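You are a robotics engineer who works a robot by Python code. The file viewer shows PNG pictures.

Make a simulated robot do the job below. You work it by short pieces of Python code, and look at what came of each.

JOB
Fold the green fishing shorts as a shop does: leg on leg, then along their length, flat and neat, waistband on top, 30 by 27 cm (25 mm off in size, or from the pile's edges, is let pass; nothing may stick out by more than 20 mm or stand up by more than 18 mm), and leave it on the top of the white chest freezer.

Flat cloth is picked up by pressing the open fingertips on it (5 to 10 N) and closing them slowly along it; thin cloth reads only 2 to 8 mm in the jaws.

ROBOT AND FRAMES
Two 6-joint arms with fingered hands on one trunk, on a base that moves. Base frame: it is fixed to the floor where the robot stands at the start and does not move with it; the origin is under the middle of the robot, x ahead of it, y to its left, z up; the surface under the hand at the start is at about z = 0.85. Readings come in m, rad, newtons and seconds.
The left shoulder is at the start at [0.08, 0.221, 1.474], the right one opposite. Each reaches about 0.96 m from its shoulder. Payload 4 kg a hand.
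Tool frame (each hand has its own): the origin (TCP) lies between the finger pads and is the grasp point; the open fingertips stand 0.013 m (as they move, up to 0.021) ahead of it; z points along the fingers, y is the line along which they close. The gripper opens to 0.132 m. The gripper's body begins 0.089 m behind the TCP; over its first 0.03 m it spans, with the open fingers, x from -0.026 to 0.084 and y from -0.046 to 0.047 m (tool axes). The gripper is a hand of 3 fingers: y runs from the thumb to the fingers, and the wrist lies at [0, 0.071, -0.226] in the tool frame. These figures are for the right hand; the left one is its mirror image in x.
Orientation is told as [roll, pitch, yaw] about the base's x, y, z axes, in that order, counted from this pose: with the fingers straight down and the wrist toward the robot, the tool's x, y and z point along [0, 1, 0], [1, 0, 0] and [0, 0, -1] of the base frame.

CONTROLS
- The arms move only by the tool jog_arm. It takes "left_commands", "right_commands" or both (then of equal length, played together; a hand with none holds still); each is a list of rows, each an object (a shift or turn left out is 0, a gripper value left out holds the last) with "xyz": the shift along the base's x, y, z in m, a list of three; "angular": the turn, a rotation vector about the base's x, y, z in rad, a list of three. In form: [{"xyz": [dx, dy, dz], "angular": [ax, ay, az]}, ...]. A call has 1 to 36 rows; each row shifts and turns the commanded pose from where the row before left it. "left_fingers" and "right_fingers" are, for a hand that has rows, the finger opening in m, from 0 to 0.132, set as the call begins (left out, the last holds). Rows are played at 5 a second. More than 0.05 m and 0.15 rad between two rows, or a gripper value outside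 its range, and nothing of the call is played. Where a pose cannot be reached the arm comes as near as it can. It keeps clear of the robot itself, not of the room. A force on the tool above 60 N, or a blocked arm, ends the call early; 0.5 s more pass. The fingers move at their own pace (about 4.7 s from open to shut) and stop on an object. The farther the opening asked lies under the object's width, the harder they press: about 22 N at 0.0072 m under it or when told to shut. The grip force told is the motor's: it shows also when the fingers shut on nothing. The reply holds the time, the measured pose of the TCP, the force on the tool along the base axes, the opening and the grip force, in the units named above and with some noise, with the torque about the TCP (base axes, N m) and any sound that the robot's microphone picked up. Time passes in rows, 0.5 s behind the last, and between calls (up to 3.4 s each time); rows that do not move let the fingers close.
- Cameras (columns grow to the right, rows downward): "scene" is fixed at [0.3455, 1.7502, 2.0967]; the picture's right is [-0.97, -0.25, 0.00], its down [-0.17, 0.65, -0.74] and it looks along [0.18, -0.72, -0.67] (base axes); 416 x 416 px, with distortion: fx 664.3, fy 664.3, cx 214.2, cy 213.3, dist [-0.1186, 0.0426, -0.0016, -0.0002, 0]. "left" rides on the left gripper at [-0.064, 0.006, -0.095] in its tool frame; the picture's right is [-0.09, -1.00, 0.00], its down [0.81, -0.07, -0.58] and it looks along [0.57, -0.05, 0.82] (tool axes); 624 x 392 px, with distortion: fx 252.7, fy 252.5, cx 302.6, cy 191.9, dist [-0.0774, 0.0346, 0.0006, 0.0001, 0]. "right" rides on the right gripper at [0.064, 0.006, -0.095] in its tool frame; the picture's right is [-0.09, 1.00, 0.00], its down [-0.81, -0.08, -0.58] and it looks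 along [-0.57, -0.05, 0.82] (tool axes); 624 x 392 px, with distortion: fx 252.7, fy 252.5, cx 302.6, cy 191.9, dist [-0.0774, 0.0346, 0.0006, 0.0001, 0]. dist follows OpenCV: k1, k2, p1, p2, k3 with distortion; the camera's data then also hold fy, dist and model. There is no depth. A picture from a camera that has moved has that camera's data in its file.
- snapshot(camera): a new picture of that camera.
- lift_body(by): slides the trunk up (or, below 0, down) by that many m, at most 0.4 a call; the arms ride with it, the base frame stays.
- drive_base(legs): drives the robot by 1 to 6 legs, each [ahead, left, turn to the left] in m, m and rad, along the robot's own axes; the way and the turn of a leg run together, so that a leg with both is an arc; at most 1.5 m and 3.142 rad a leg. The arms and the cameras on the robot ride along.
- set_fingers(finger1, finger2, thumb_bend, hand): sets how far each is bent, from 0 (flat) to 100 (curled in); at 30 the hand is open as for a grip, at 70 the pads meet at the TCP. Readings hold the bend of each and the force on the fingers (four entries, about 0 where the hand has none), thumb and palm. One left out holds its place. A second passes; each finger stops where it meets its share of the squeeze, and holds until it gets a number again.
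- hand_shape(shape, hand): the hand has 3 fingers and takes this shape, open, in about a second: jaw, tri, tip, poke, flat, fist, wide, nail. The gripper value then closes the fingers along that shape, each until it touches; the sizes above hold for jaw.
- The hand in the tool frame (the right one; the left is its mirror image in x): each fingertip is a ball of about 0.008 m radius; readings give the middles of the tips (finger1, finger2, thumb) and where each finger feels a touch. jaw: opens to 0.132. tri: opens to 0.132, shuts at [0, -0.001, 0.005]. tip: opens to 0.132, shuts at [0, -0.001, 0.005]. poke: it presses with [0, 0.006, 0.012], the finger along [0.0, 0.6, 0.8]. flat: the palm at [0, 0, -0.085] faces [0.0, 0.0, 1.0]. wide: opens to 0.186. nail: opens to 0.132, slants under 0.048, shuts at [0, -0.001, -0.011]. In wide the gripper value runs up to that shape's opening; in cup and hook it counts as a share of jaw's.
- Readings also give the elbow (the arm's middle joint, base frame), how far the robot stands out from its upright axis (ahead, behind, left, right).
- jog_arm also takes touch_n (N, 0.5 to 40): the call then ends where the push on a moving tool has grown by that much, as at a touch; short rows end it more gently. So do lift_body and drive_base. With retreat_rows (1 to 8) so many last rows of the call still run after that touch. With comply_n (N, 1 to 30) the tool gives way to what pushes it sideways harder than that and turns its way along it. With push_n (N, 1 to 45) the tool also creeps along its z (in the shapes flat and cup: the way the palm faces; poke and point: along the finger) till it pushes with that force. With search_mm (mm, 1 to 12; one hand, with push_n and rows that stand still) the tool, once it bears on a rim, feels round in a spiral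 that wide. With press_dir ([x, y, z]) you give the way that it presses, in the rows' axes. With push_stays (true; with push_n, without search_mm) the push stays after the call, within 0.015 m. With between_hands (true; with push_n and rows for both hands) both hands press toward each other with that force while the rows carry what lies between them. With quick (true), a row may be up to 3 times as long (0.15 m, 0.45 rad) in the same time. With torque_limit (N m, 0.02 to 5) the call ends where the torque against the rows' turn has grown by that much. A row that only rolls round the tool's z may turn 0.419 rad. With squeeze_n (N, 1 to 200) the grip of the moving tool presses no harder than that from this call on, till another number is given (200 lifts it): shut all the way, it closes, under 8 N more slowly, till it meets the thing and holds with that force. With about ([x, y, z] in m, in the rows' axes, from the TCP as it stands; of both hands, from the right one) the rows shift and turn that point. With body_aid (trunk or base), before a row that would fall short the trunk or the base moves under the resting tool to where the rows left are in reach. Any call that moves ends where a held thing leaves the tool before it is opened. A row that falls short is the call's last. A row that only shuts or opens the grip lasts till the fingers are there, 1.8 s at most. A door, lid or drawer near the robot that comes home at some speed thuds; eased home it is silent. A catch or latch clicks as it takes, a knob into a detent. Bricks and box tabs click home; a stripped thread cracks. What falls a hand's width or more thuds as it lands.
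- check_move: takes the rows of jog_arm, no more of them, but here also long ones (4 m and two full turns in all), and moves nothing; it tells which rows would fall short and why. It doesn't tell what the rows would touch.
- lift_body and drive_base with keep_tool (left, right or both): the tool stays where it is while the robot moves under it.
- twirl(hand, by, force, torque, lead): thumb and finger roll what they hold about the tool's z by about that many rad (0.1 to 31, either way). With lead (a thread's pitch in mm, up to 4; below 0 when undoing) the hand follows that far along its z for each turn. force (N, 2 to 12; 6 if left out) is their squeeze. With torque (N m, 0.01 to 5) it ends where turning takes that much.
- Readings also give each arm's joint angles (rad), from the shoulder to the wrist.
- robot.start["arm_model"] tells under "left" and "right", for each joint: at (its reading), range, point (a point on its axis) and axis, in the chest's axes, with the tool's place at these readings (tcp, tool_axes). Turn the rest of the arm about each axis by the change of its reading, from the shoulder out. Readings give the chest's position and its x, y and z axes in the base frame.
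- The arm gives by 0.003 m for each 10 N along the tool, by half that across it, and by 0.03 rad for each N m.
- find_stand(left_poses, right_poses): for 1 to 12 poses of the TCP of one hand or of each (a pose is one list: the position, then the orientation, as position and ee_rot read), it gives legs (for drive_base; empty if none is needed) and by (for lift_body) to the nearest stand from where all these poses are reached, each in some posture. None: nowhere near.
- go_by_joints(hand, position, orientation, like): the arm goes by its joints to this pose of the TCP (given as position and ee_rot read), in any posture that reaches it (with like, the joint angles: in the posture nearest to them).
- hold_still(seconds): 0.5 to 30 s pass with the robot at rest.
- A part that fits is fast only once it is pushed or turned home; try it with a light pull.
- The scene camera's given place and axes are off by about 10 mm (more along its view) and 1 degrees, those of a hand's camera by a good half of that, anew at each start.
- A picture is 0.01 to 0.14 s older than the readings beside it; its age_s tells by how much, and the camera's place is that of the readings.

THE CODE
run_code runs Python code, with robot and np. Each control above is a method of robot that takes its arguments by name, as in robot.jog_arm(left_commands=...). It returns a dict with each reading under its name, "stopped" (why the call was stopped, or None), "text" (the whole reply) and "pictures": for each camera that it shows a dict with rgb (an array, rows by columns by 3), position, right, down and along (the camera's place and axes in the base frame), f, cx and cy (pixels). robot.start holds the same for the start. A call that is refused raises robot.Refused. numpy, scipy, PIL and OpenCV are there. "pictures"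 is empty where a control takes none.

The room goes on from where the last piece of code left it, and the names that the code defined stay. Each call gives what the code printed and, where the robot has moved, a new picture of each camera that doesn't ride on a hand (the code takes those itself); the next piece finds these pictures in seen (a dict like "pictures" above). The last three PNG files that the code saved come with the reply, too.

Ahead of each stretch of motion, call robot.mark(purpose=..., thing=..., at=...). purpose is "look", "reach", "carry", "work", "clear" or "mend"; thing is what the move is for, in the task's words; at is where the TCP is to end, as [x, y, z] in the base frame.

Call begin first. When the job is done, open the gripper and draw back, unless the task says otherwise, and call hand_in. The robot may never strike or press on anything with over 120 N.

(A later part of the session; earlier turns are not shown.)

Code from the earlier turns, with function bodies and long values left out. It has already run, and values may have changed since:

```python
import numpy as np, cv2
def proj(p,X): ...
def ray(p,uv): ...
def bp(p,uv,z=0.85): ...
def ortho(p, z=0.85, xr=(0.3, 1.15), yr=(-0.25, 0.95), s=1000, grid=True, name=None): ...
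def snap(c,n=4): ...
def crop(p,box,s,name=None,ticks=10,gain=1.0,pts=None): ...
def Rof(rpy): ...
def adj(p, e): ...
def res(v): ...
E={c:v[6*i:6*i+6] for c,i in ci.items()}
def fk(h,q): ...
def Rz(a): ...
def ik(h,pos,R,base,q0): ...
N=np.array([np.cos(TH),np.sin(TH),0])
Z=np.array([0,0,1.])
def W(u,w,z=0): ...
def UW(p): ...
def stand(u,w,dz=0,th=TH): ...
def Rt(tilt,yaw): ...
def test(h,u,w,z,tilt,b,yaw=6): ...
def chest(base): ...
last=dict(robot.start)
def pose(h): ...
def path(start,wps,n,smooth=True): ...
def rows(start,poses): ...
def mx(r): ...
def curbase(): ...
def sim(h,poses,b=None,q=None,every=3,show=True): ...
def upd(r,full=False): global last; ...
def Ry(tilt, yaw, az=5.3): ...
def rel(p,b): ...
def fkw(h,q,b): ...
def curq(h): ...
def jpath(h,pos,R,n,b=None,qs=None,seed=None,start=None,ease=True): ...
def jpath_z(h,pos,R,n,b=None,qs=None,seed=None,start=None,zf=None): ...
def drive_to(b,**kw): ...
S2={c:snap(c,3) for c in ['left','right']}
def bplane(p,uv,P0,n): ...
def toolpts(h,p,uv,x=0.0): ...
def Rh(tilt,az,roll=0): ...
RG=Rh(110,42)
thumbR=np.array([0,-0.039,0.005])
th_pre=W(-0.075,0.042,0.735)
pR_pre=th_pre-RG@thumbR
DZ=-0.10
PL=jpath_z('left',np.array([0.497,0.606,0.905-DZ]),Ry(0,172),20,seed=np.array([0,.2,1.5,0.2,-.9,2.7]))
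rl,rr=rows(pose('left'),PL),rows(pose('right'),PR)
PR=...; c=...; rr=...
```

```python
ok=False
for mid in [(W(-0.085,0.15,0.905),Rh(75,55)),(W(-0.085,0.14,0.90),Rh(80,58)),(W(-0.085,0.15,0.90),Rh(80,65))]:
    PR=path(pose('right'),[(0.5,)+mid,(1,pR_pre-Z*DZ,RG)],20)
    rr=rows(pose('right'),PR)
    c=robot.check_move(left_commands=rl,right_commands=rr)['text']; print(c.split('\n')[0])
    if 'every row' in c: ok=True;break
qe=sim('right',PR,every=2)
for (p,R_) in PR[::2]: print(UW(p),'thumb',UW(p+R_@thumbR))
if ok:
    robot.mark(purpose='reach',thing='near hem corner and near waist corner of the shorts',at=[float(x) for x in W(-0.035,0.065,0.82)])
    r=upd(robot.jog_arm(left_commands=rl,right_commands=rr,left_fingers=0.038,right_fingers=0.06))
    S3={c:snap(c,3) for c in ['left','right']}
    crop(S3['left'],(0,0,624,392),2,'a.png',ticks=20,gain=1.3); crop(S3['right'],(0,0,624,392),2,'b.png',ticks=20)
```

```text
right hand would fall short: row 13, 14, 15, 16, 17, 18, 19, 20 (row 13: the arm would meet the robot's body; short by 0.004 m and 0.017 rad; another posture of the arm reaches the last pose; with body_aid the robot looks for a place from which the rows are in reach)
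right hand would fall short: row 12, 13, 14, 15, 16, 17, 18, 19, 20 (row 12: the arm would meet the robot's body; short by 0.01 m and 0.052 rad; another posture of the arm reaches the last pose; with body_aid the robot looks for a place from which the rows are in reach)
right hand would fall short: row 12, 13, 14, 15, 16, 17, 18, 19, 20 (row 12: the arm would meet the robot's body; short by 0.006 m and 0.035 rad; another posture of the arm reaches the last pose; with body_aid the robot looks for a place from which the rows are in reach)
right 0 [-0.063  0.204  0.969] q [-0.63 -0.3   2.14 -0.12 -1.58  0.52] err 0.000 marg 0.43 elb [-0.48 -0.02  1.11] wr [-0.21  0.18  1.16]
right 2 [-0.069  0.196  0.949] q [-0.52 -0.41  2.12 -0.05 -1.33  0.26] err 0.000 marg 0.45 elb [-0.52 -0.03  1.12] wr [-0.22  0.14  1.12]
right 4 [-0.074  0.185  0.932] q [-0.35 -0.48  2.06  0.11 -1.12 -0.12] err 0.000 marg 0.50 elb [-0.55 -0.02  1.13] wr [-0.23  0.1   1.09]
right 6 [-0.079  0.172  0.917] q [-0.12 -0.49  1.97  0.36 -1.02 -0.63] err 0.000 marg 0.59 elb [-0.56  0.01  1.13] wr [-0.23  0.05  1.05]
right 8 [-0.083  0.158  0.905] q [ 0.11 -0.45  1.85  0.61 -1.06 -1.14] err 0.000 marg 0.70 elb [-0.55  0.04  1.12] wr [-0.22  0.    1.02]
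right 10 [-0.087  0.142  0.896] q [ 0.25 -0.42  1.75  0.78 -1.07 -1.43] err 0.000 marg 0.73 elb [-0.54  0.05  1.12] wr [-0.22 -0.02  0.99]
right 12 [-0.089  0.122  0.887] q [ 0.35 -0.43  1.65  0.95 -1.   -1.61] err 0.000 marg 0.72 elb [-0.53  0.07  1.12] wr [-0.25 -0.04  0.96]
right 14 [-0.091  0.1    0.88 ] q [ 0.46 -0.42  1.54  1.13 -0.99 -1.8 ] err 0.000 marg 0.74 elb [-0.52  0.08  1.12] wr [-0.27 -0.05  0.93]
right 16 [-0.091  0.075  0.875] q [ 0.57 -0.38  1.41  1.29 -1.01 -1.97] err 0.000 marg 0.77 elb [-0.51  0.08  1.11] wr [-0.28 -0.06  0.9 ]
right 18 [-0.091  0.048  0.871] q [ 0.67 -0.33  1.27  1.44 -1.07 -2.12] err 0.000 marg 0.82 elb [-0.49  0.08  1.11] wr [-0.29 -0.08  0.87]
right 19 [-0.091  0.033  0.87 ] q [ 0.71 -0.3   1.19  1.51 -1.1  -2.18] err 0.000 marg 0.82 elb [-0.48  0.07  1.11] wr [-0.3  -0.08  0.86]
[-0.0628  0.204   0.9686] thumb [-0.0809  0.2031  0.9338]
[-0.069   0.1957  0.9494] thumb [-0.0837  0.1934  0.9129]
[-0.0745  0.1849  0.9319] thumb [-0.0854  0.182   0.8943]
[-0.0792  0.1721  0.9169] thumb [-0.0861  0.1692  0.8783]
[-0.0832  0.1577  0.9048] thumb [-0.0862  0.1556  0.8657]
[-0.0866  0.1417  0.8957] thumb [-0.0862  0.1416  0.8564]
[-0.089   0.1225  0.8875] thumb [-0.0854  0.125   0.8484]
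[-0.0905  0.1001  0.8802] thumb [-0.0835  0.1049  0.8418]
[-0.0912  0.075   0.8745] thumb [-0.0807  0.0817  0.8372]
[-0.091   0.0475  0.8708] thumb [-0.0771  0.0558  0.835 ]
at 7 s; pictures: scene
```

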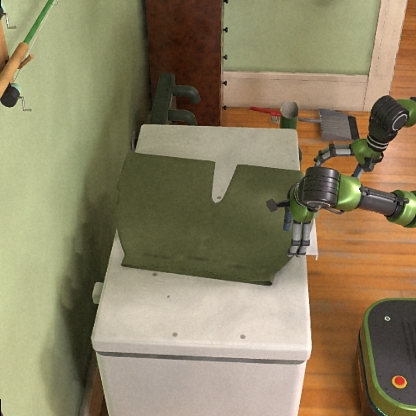

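```python
def as_from(b,poses,start_shift=None):
    """poses meant for stand b, expressed as the same robot-relative poses at the present stand"""
    c=curbase(); out=[]
    for p,R_ in poses:
        M=Rz(c[2]-b[2]); out.append((M@(p-np.array([b[0],b[1],b[3]]))+np.array([c[0],c[1],c[3]]),M@R_))
    return out
def ride(b,pz):
    c=curbase(); M=Rz(b[2]-c[2]); return (M@(pz[0]-np.array([c[0],c[1],c[3]]))+np.array([b[0],b[1],b[3]]),M@pz[1])
B2=stand(-0.63,0.205,0); B2d=stand(-0.63,0.205,-0.10); B3=stand(-0.45,0.205,-0.10)
sR=ride(B2,pose('right')); sL=ride(B2,pose('left'))
seqR=as_from(B2,path(sR,[(0.5,W(-0.125,0.10,0.925),Rh(78,36)),(1,pR_pre-Z*DZ,RG)],6))
seqR+=as_from(B2d,[(W(-0.03,0.066,0.82),RG),(W(-0.06,0.07,0.85),Rh(100,40)),(W(-0.13,0.08,0.865),Rh(90,35)),(W(-0.21,0.09,0.875),Rh(80,28)),(W(-0.13,0.08,1.02),Rh(80,25)),(W(-0.02,0.06,1.11),Rh(78,20)),(W(0.085,0.05,1.135),Rh(75,15))])
seqR+=as_from(B3,[(W(0.085,0.05,1.135),Rh(75,15)),(W(0.2,0.03,1.07),Rh(58,8)),(W(0.3,0.02,0.97),Rh(42,0)),(W(0.37,0.01,0.88),Rh(32,-5))])
q=curq('right')
sim('right',seqR,every=1)
print(robot.check_move(right_commands=rows(pose('right'),seqR))['text'])
seqL=as_from(B2,path(sL,[(1,np.array([0.497,0.606,1.005]),Ry(0,172))],6))
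seqL+=as_from(B2d,[(W(0.104,0.486,0.864),Ry(0,172)),(W(-0.04,0.5,0.875),Ry(10,172)),(W(0.03,0.495,0.97),Ry(10,172)),(W(0.135,0.48,1.01),Ry(5,172))])
seqL+=as_from(B3,[(W(0.135,0.48,1.01),Ry(5,172)),(W(0.24,0.47,0.96),Ry(-10,172)),(W(0.29,0.465,0.88),Ry(-15,172))])
sim('left',seqL,every=1)
print(robot.check_move(left_commands=rows(pose('left'),seqL))['text'])
```

```text
right 0 [-0.043  0.187  0.961] q [-0.54 -0.34  2.1  -0.13 -1.4   0.4 ] err 0.000 marg 0.46 elb [-0.5  -0.02  1.11] wr [-0.2   0.16  1.13]
right 1 [-0.028  0.166  0.943] q [-0.37 -0.41  2.02 -0.03 -1.08  0.1 ] err 0.000 marg 0.54 elb [-0.53 -0.02  1.12] wr [-0.21  0.11  1.09]
right 2 [-0.015  0.144  0.925] q [-0.15 -0.41  1.89  0.22 -0.82 -0.36] err 0.000 marg 0.68 elb [-0.53  0.01  1.12] wr [-0.2   0.06  1.04]
right 3 [-0.002  0.122  0.907] q [ 0.02 -0.37  1.68  0.65 -0.6  -0.87] err 0.000 marg 0.78 elb [-0.52  0.03  1.11] wr [-0.2   0.02  0.98]
right 4 [0.01  0.1   0.889] q [ 0.16 -0.28  1.41  1.27 -0.58 -1.58] err 0.000 marg 0.88 elb [-0.48  0.04  1.1 ] wr [-0.2  -0.01  0.92]
right 5 [0.02  0.078 0.87 ] q [ 0.28 -0.11  1.04  1.76 -0.76 -2.16] err 0.000 marg 0.84 elb [-0.42  0.03  1.1 ] wr [-0.18 -0.04  0.86]
right 6 [0.081 0.111 0.92 ] q [ 0.12 -0.07  1.19  1.64 -0.59 -1.89] err 0.000 marg 1.08 elb [-0.41  0.02  1.1 ] wr [-0.12 -0.01  0.91]
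right 7 [0.051 0.115 0.95 ] q [ 0.09 -0.25  1.59  1.   -0.59 -1.22] err 0.000 marg 0.90 elb [-0.48  0.03  1.1 ] wr [-0.16  0.    0.98]
right 8 [-0.02   0.124  0.965] q [-0.04 -0.48  1.91  0.47 -0.63 -0.62] err 0.000 marg 0.65 elb [-0.56  0.02  1.13] wr [-0.23  0.04  1.04]
right 9 [-0.1    0.134  0.975] q [-0.39 -0.68  2.15 -0.12 -0.76  0.17] err 0.000 marg 0.42 elb [-0.61 -0.05  1.16] wr [-0.3   0.08  1.08]
right 10 [-0.02   0.124  1.12 ] q [-0.25 -0.44  2.46 -0.02 -1.3   0.03] err 0.000 marg 0.11 elb [-0.54 -0.01  1.12] wr [-0.22  0.08  1.23]
right 11 [0.091 0.105 1.21 ] q [-0.16  0.04  2.38 -0.02 -1.74  0.01] err 0.000 marg 0.19 elb [-0.37  0.03  1.1 ] wr [-0.11  0.08  1.33]
right 12 [0.196 0.096 1.235] q [-0.14  0.35  2.08 -0.05 -1.8   0.06] err 0.000 marg 0.20 elb [-0.26  0.05  1.13] wr [-0.    0.08  1.36]
right 13 [0.016 0.094 1.235] q [-0.25 -0.02  2.57 -0.13 -1.93  0.12] err 0.016 marg 0.00 elb [-0.39  0.03  1.1 ] wr [-0.17  0.09  1.36]
right 14 [0.131 0.075 1.17 ] q [-0.15  0.25  2.13 -0.08 -2.01  0.17] err 0.016 marg 0.00 elb [-0.29  0.05  1.12] wr [-0.03  0.09  1.33]
right 15 [0.231 0.066 1.07 ] q [-0.1   0.56  1.47 -0.01 -1.98  0.31] err 0.000 marg 0.03 elb [-0.19  0.05  1.17] wr [0.13 0.09 1.29]
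right 16 [0.301 0.057 0.98 ] q [-0.07  0.94  0.55  0.05 -1.61  0.37] err 0.000 marg 0.40 elb [-0.09  0.05  1.28] wr [0.24 0.07 1.21]
right hand would fall short: row 15, 16, 17 (row 15: joint 5 at its end (1 is at the shoulder); short by 0.054 m and 0.14 rad; the last pose is in reach with the trunk moved by -0.05 m; with body_aid the robot looks for a place from which the rows are in reach)
right fingertips at the last pose, as now bent (base frame): [[0.826, 0.237, 1.001], [0.824, 0.213, 1.001], [0.743, 0.232, 0.951]]
left 0 [0.082 0.494 0.993] q [ 0.19  0.26  1.72  0.71 -1.68  1.87] err 0.000 marg 0.33 elb [-0.29  0.49  1.12] wr [0.03 0.56 1.22]
left 1 [0.108 0.502 0.996] q [ 0.19  0.31  1.65  0.66 -1.58  2.01] err 0.000 marg 0.42 elb [-0.27  0.5   1.13] wr [0.05 0.56 1.22]
left 2 [0.134 0.509 0.998] q [ 0.18  0.37  1.58  0.59 -1.49  2.15] err 0.000 marg 0.52 elb [-0.25  0.5   1.14] wr [0.07 0.56 1.22]
left 3 [0.16  0.517 1.   ] q [ 0.17  0.43  1.5   0.52 -1.4   2.3 ] err 0.000 marg 0.61 elb [-0.23  0.5   1.15] wr [0.1  0.56 1.22]
left 4 [0.185 0.525 1.003] q [ 0.16  0.49  1.4   0.43 -1.31  2.46] err 0.000 marg 0.54 elb [-0.21  0.5   1.16] wr [0.12 0.56 1.23]
left 5 [0.211 0.532 1.005] q [ 0.15  0.57  1.29  0.34 -1.23  2.63] err 0.000 marg 0.37 elb [-0.19  0.5   1.17] wr [0.14 0.56 1.23]
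left 6 [0.212 0.532 0.964] q [ 0.15  0.56  1.2   0.35 -1.12  2.59] err 0.000 marg 0.41 elb [-0.19  0.5   1.17] wr [0.14 0.56 1.19]
left 7 [0.067 0.545 0.975] q [ 0.26  0.08  1.87  0.47 -1.19  2.5 ] err 0.000 marg 0.50 elb [-0.36  0.48  1.1 ] wr [-0.04  0.57  1.19]
left 8 [0.137 0.54  1.07 ] q [ 0.21  0.33  1.82  0.41 -1.36  2.64] err 0.000 marg 0.36 elb [-0.27  0.5   1.13] wr [0.03 0.57 1.28]
left 9 [0.243 0.526 1.11 ] q [ 0.14  0.68  1.4   0.34 -1.35  2.69] err 0.000 marg 0.31 elb [-0.16  0.51  1.2 ] wr [0.16 0.55 1.33]
left 10 [0.063 0.525 1.11 ] q [ 0.2   0.26  2.09  0.37 -1.62  2.74] err 0.000 marg 0.26 elb [-0.29  0.5   1.12] wr [-0.02  0.55  1.33]
left 11 [0.168 0.516 1.06 ] q [ 0.11  0.59  1.44  0.26 -1.55  2.75] err 0.000 marg 0.26 elb [-0.18  0.5   1.18] wr [0.14 0.54 1.29]
left 12 [0.218 0.511 0.98 ] q [ 0.09  0.78  0.88  0.24 -1.26  2.69] err 0.000 marg 0.31 elb [-0.13  0.5   1.23] wr [0.21 0.53 1.22]
every row is in reach
left fingertips at the last pose, as now bent (base frame): [[0.562, 0.673, 0.985], [0.559, 0.649, 0.986], [0.644, 0.649, 0.966]]
at 7 s; pictures: scene
```

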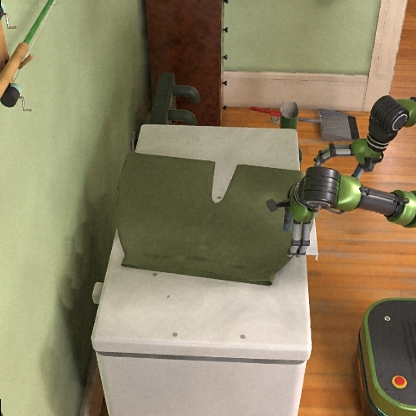

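```python
DZ=-0.085
robot.mark(purpose='reach',thing='near hem corner and near waist corner of the shorts',at=[float(x) for x in W(-0.035,0.065,0.82)])
r=drive_to(stand(-0.63,0.205,0))
PR=path(pose('right'),[(0.5,W(-0.125,0.10,0.915),Rh(78,36)),(1,pR_pre-Z*DZ,RG)],16)
PL=path(pose('left'),[(1,np.array([0.497,0.606,0.905-DZ]),Ry(0,172))],16)
rl,rr=rows(pose('left'),PL),rows(pose('right'),PR); print(mx(rl),mx(rr))
c=robot.check_move(left_commands=rl,right_commands=rr)['text']; print(c)
if 'every row' in c:
    r=upd(robot.jog_arm(left_commands=rl,right_commands=rr,left_fingers=0.038,right_fingers=0.06))
    S3={c:snap(c,3) for c in ['left','right']}
    crop(S3['left'],(0,0,624,392),2,'a.png',ticks=20,gain=1.3); crop(S3['right'],(0,0,624,392),2,'b.png',ticks=20)
```

```text
leg [-0.1097 -0.0401] -0.007324502004697447
stopped: None t 9.4 base [-0.1615, 0.1787, 0.215] chest [-0.1351, 0.1851, 1.4765]
left p [0.3541, 0.5317, 0.9905] uw [-0.0518  0.4441  0.9905] rpy [-0.133, 0.025, 1.958] F [-0.7, 0.5, -0.9] w 0.0693 gf 0.1 q [0.187, 0.208, 0.0, 1.782, 0.747, -1.778, 1.742]
right p [0.2998, 0.2336, 0.979] uw [-0.1683  0.1644  0.979 ] rpy [0.014, -0.916, 0.213] F [-0.5, 1.1, -2.5] w 0.0804 gf 0.1 q [-0.654, -0.243, 0.0, 2.142, -0.136, -1.703, 0.618]
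(np.float64(0.01006641034269419), np.float64(0.06564027441681468)) (np.float64(0.012844346039157725), np.float64(0.07474008429580319))
every row is in reach
left fingertips at the last pose, as now bent (base frame): [[0.454, 0.623, 0.986], [0.451, 0.599, 0.985], [0.539, 0.599, 0.988]]
right fingertips at the last pose, as now bent (base frame): [[0.387, 0.123, 0.902], [0.403, 0.105, 0.902], [0.419, 0.136, 0.812]]
stopped: None t 14.0 base [-0.1616, 0.1786, 0.215] chest [-0.1358, 0.184, 1.4765]
left p [0.4955, 0.6055, 0.991] uw [0.1021 0.486  0.991 ] rpy [-0.002, 0.002, 3.002] F [-0.2, -0.2, -0.3] w 0.0375 gf 0.0 q [0.138, 0.555, 0.0, 1.271, 0.335, -1.19, 2.621]
right p [0.4037, 0.1215, 0.8556] uw [-0.0907  0.0327  0.8556] rpy [3.133, -1.217, -2.4] F [-2.5, 1.6, -2.5] w 0.0597 gf 0.1 q [0.297, -0.065, 0.0, 0.93, 1.822, -0.785, -2.253]
at 14 s; pictures: scene, a.png, b.png
```

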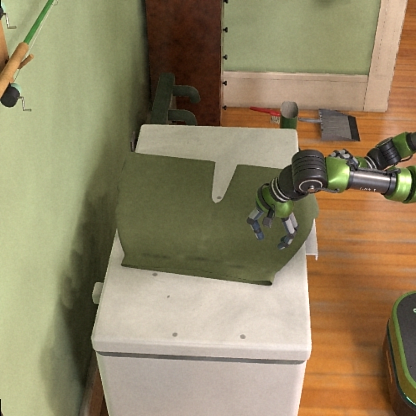

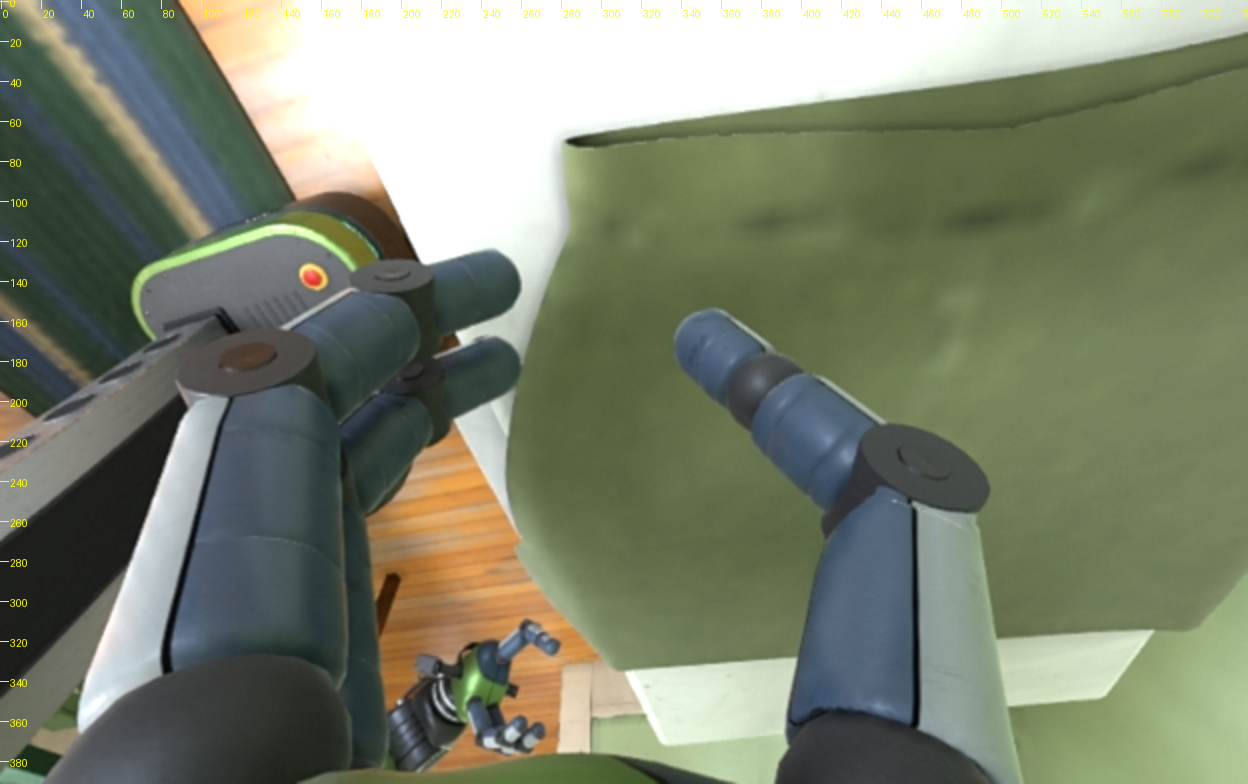

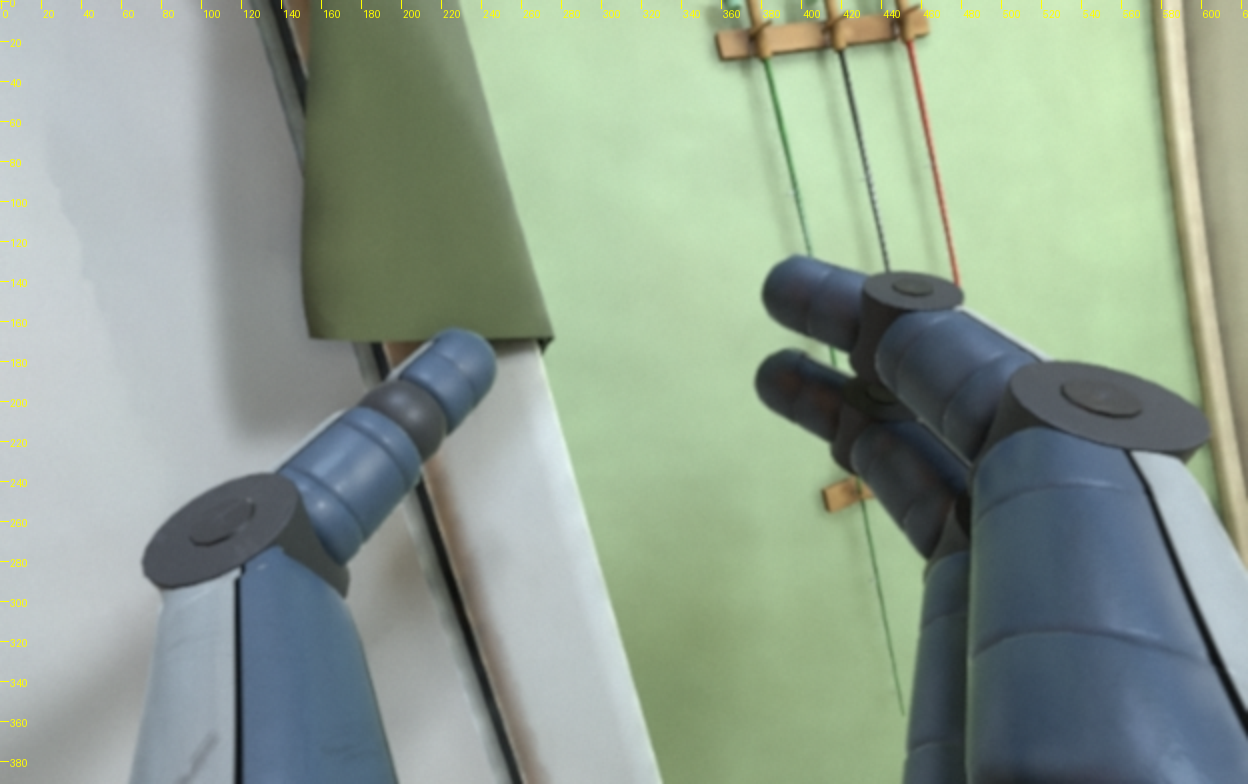

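```python
def tri(obs):
    Am=np.zeros((3,3)); bm=np.zeros(3); L=[]
    for p,uv in obs:
        d=ray(p,uv)[0]; d/=np.linalg.norm(d); M=np.eye(3)-np.outer(d,d); Am+=M; bm+=M@p['position']; L.append((M,p['position']))
    X=np.linalg.solve(Am,bm); return X,[round(float(np.linalg.norm(M@(X-o))),4) for M,o in L]
r=upd(robot.lift_body(by=DZ))
S4={c:snap(c,3) for c in ['left','right']}
crop(S4['left'],(0,0,624,392),2,'a.png',ticks=20,gain=1.2); crop(S4['right'],(0,0,624,392),2,'b.png',ticks=20)
```

```text
stopped: None t 15.7 base [-0.1616, 0.1786, 0.215] chest [-0.1375, 0.1836, 1.3912]
left p [0.4954, 0.6048, 0.9066] uw [0.1019 0.4854 0.9066] rpy [-0.003, 0.002, 3.002] F [0.0, 0.5, 0.0] w 0.0375 gf 0.1 q [0.138, 0.559, 0.0, 1.267, 0.335, -1.19, 2.623]
right p [0.4036, 0.1212, 0.7708] uw [-0.0908  0.0324  0.7708] rpy [3.131, -1.217, -2.4] F [-1.9, 1.6, -2.1] w 0.0597 gf 0.0 q [0.297, -0.061, 0.0, 0.929, 1.82, -0.785, -2.251]
at 16 s; pictures: scene, a.png, b.png
```

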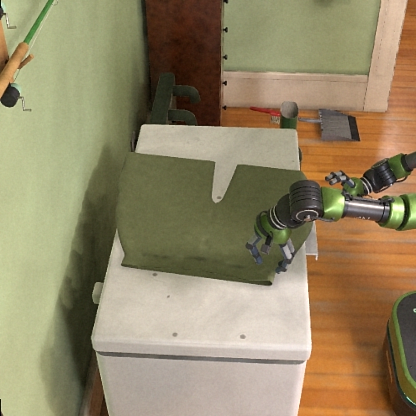

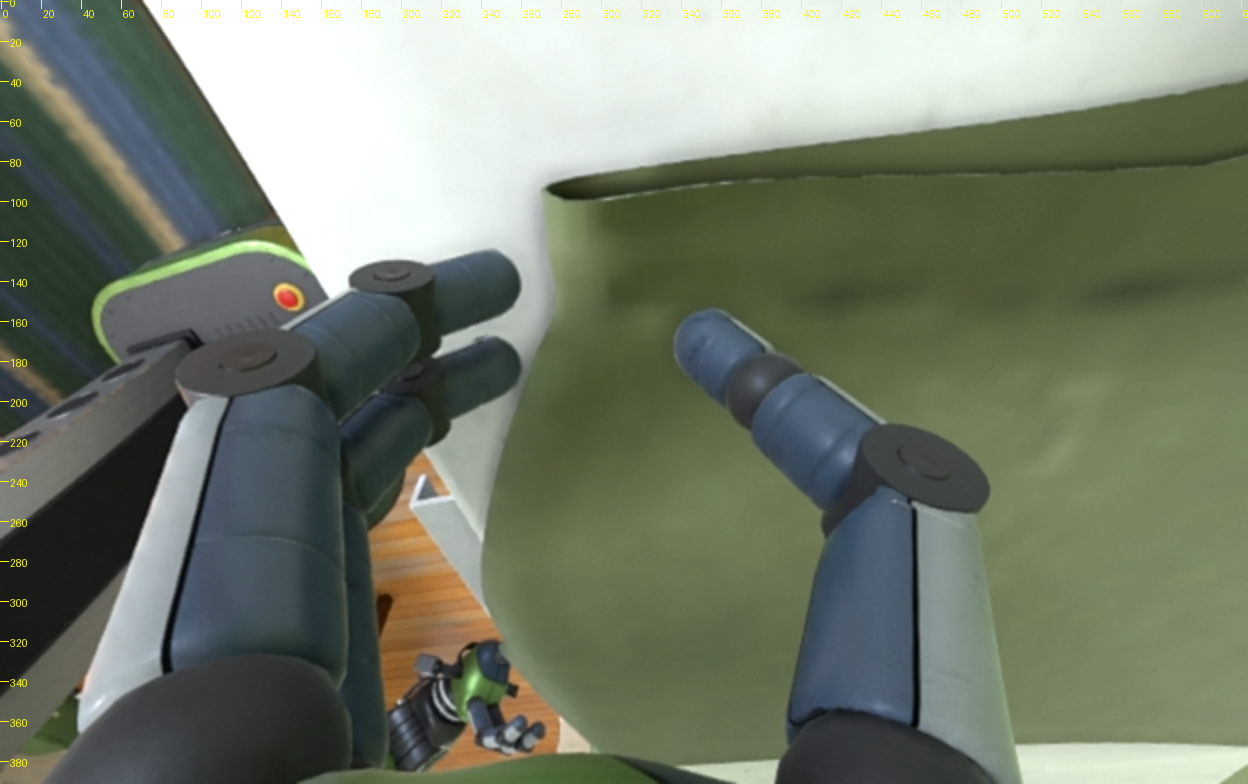

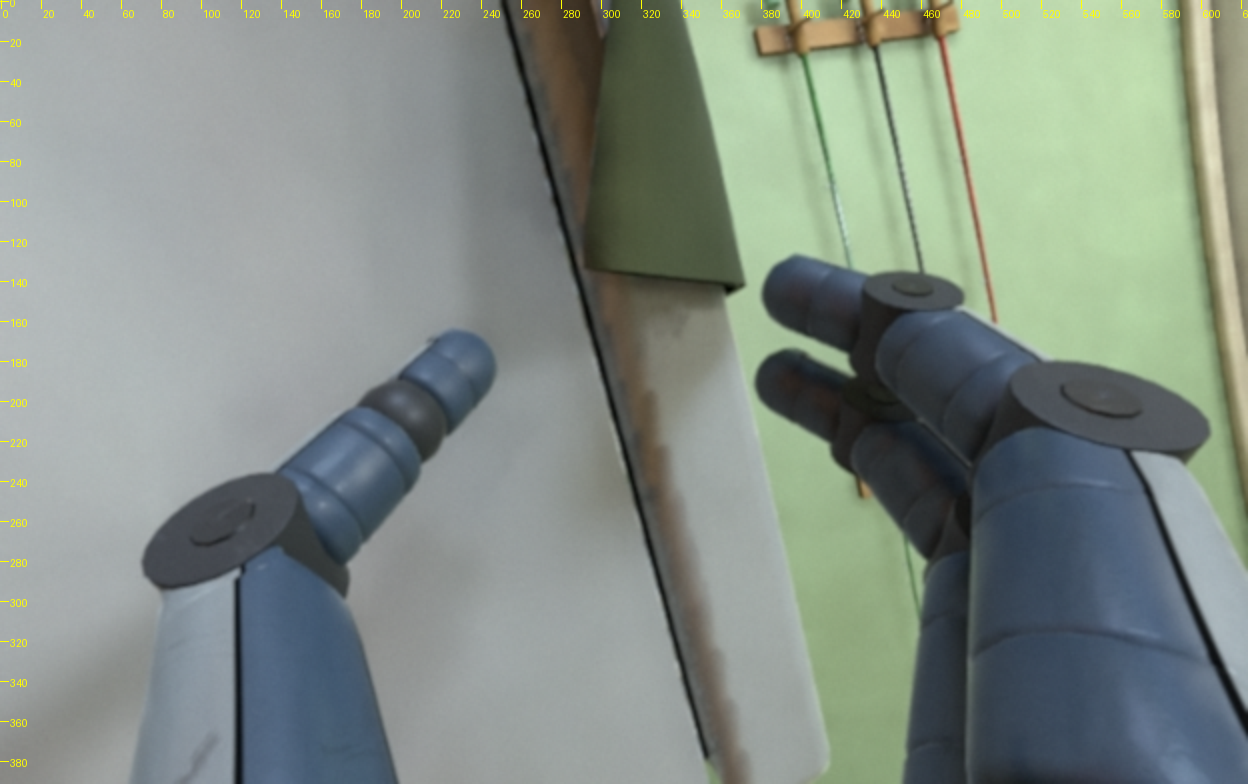

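```python
def C(S,c): return adj(S[c],E[c])
X,e=tri([(C(S3,'right'),(154,168.3)),(C(S4,'right'),(292,133))]); print('hem corner',UW(X),e)
X,e=tri([(C(S3,'right'),(154,168.3)),(C(S4,'right'),(292,133)),(C(S2,'right'),(204,239))]); print('hem corner3',UW(X),e)
HC=X
X,e=tri([(C(S3,'right'),(276,168.3)),(C(S4,'right'),(371.5,142))]); print('bend',UW(X),e)
# lines along the freezer: intersect in the u-z plane
def lineuz(obs):
    M=[];bb=[]
    for p,uv in obs:
        d=ray(p,uv)[0]; o=UW(p['position']); du=d@N; n_=np.array([d[2],-du]); n_/=np.linalg.norm(n_); M.append(n_); bb.append(n_@o[[0,2]])
    return np.linalg.lstsq(np.array(M),np.array(bb),rcond=None)[0]
print('lid top edge',lineuz([(C(S3,'right'),(290,243)),(C(S4,'right'),(383,243))]))
print('lid lower edge',lineuz([(C(S3,'right'),(220,243)),(C(S4,'right'),(320,243))]))
print('side edge w/ 0.1',lineuz([(C(S3,'right'),(151,120)),(C(S4,'right'),(296,80))]))
X,e=tri([(C(S3,'left'),(282,70.5)),(C(S4,'left'),(272,93))]); print('waist corner',X,e)
X,e=tri([(C(S3,'left'),(284,116)),(C(S4,'left'),(276.5,155))]); print('band foot',X,e)
ortho(C(S4,'left'),z=.855,xr=(0.42,0.62),yr=(0.5,0.7),s=4000,name='a.png')
print(last['left_fingertips'],last['right_fingertips'])
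```

```text
hem corner [-0.0395  0.062   0.779 ] [0.0005, 0.0005]
hem corner3 [-0.0452  0.0592  0.7809] [0.0017, 0.0042, 0.0055]
bend [-0.0053  0.0444  0.853 ] [0.0005, 0.0005]
lid top edge [0.0095 0.8499]
lid lower edge [0.0225 0.7938]
side edge w/ 0.1 [-0.0492  0.7874]
waist corner [0.4802 0.6306 0.8559] [0.0001, 0.0001]
band foot [0.4786 0.5898 0.8544] [0.0, 0.0]
[[-0.0125, 0.0264, 0.0045], [0.0123, 0.0264, 0.0055], [0.001, -0.0275, 0.0036]] [[0.012, 0.0369, 0.0053], [-0.0121, 0.0369, 0.005], [0.0007, -0.0403, 0.004]]
at 16 s; pictures: a.png
```

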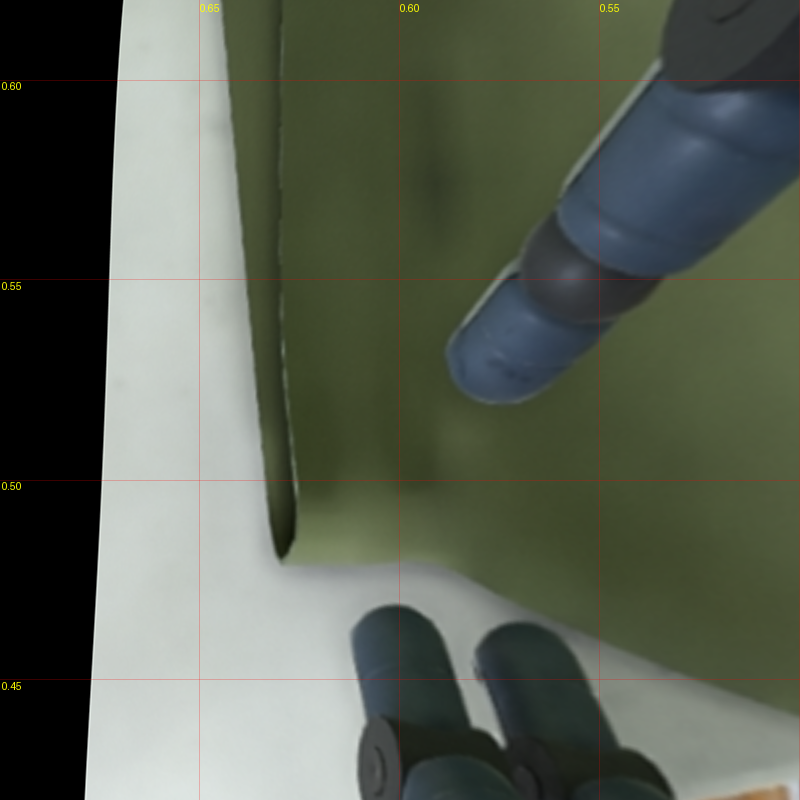

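```python
thumbR=np.array([0,-0.040,0.004])
PR=path(pose('right'),[(0.5,W(-0.04,0.07,0.754)-RG@thumbR,RG),(1,W(-0.017,0.086,0.792)-RG@thumbR,RG)],8)
PL=path(pose('left'),[(1,np.array([0.4955,0.607,0.873]),Ry(0,172))],8)
rl,rr=rows(pose('left'),PL),rows(pose('right'),PR); print(mx(rl),mx(rr))
c=robot.check_move(left_commands=rl,right_commands=rr)['text']; print(c)
def both(tag=None,gl=1.2,gr=1.0):
    S={c:snap(c,3) for c in ['left','right','scene']}
    crop(S['left'],(0,0,624,392),2,'a.png',ticks=20,gain=gl); crop(S['right'],(0,0,624,392),2,'b.png',ticks=20,gain=gr); crop(S['scene'],(80,90,380,350),4,'c.png',ticks=20)
    return S
if 'every row' in c:
    r=upd(robot.jog_arm(left_commands=rl,right_commands=rr))
    S5=both()
```

```text
(np.float64(0.00420901190898776), np.float64(0.0004507170312258437)) (np.float64(0.013672235674507573), np.float64(0.0015331306193897669))
every row is in reach
left fingertips at the last pose, as now bent (base frame): [[0.471, 0.623, 0.868], [0.468, 0.599, 0.868], [0.523, 0.604, 0.869]]
right fingertips at the last pose, as now bent (base frame): [[0.437, 0.181, 0.865], [0.453, 0.164, 0.865], [0.464, 0.189, 0.793]]
stopped: None t 18.0 base [-0.1616, 0.1786, 0.215] chest [-0.1371, 0.1838, 1.3912]
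left p [0.4956, 0.608, 0.8726] uw [0.1027 0.4885 0.8726] rpy [0.0, -0.009, 3.004] F [-0.3, -0.2, 0.2] w 0.0375 gf 0.0 q [0.141, 0.562, 0.0, 1.166, 0.349, -1.108, 2.587]
right p [0.4511, 0.1781, 0.8284] uw [-0.0323  0.0779  0.8284] rpy [-3.135, -1.222, -2.417] F [-2.3, 1.1, -3.1] w 0.0597 gf 0.0 q [0.094, -0.07, 0.0, 1.164, 1.688, -0.571, -1.946]
at 18 s; pictures: scene, a.png, b.png, c.png
```

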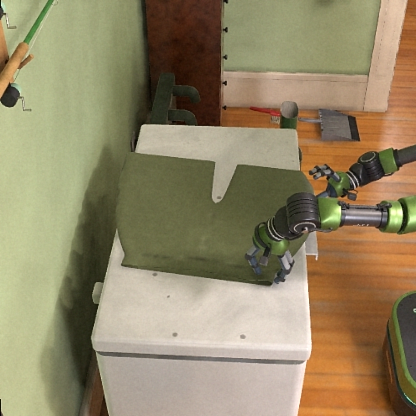

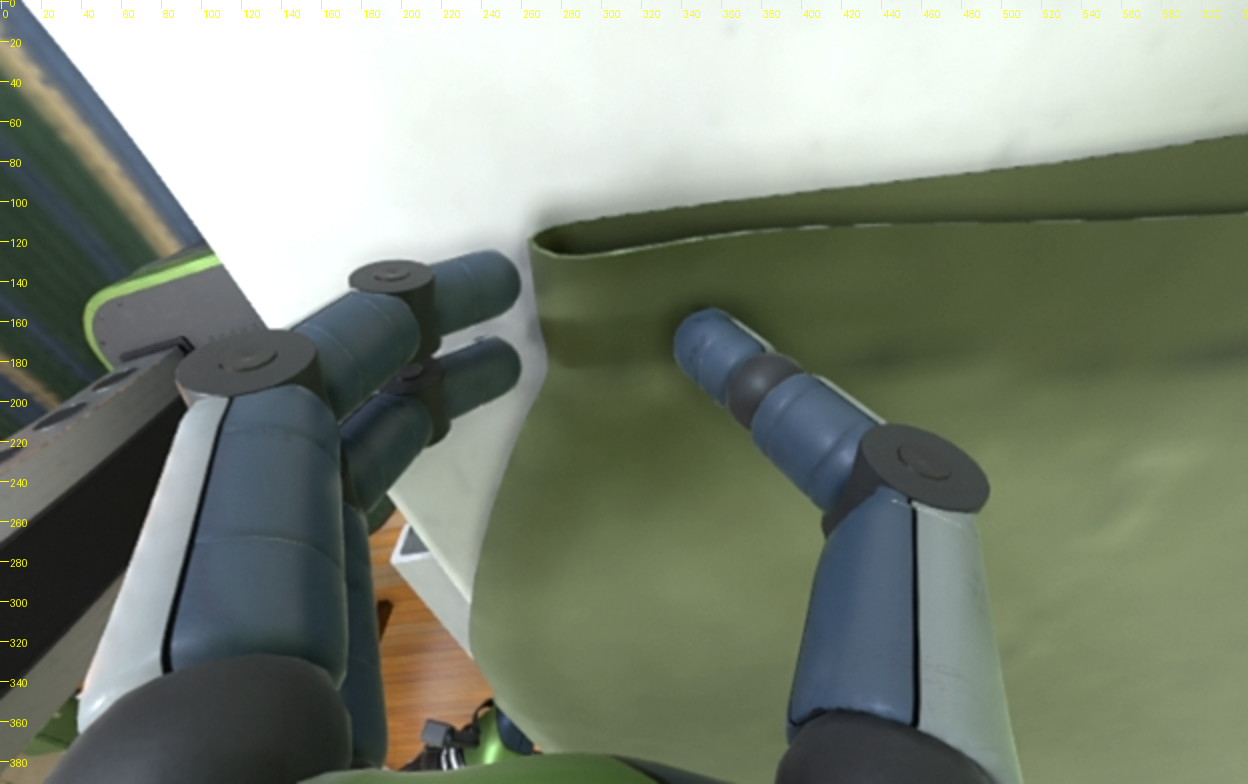

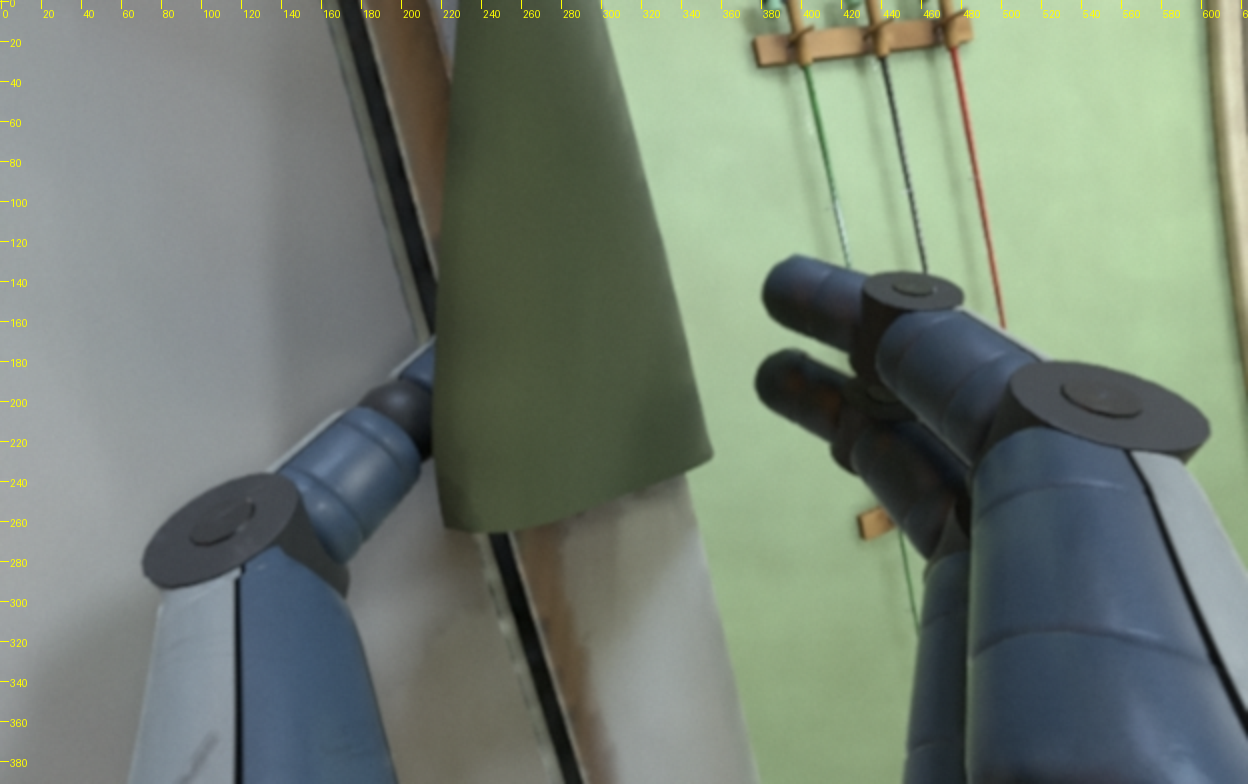

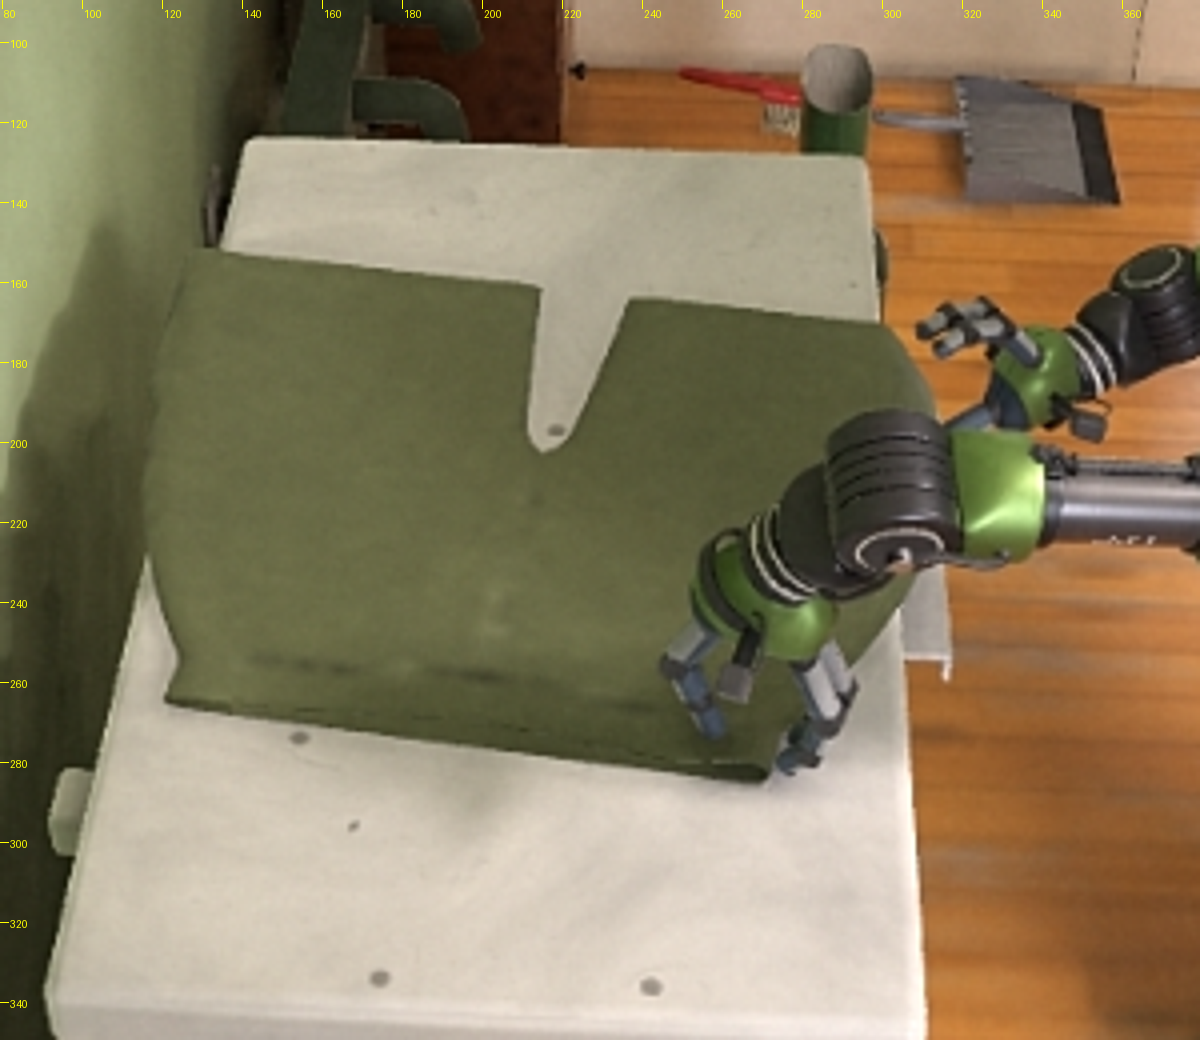

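```python
pe=W(-0.05,0.087,0.819)-RG@np.array([0,-0.009,0.004])
PR=path(pose('right'),[(1,pe,RG)],8)+[(pe,RG)]*4
robot.mark(purpose='reach',thing='near hem corner of the shorts',at=[float(x) for x in pe])
r=upd(robot.jog_arm(right_commands=rows(pose('right'),PR),right_fingers=0.0))
print(last['right_fingertips'],last['right_finger forces'],last['right_bend'])
S6=both()
```

```text
stopped: None t 20.9 base [-0.1616, 0.1786, 0.215] chest [-0.1372, 0.1838, 1.3912]
left p [0.4956, 0.6078, 0.8725] uw [0.1027 0.4883 0.8725] rpy [0.0, -0.009, 3.004] F [-0.3, -0.3, 0.4] w 0.0375 gf 0.1 q [0.141, 0.562, 0.0, 1.166, 0.349, -1.108, 2.587]
right p [0.4277, 0.1787, 0.8258] uw [-0.055   0.0835  0.8258] rpy [-3.133, -1.222, -2.417] F [-1.5, 1.5, -2.4] w 0.0 gf 0.1 q [0.08, -0.126, 0.0, 1.21, 1.714, -0.562, -1.969]
[[0.0119, 0.0087, 0.0055], [-0.0119, 0.0099, 0.0069], [-0.0002, -0.0076, 0.0061]] [0.0, 0.0, 0.0, 0.1, 0.0, 0.0] [69.0, 68.0, 70.0]
at 21 s; pictures: scene, a.png, b.png, c.png
```

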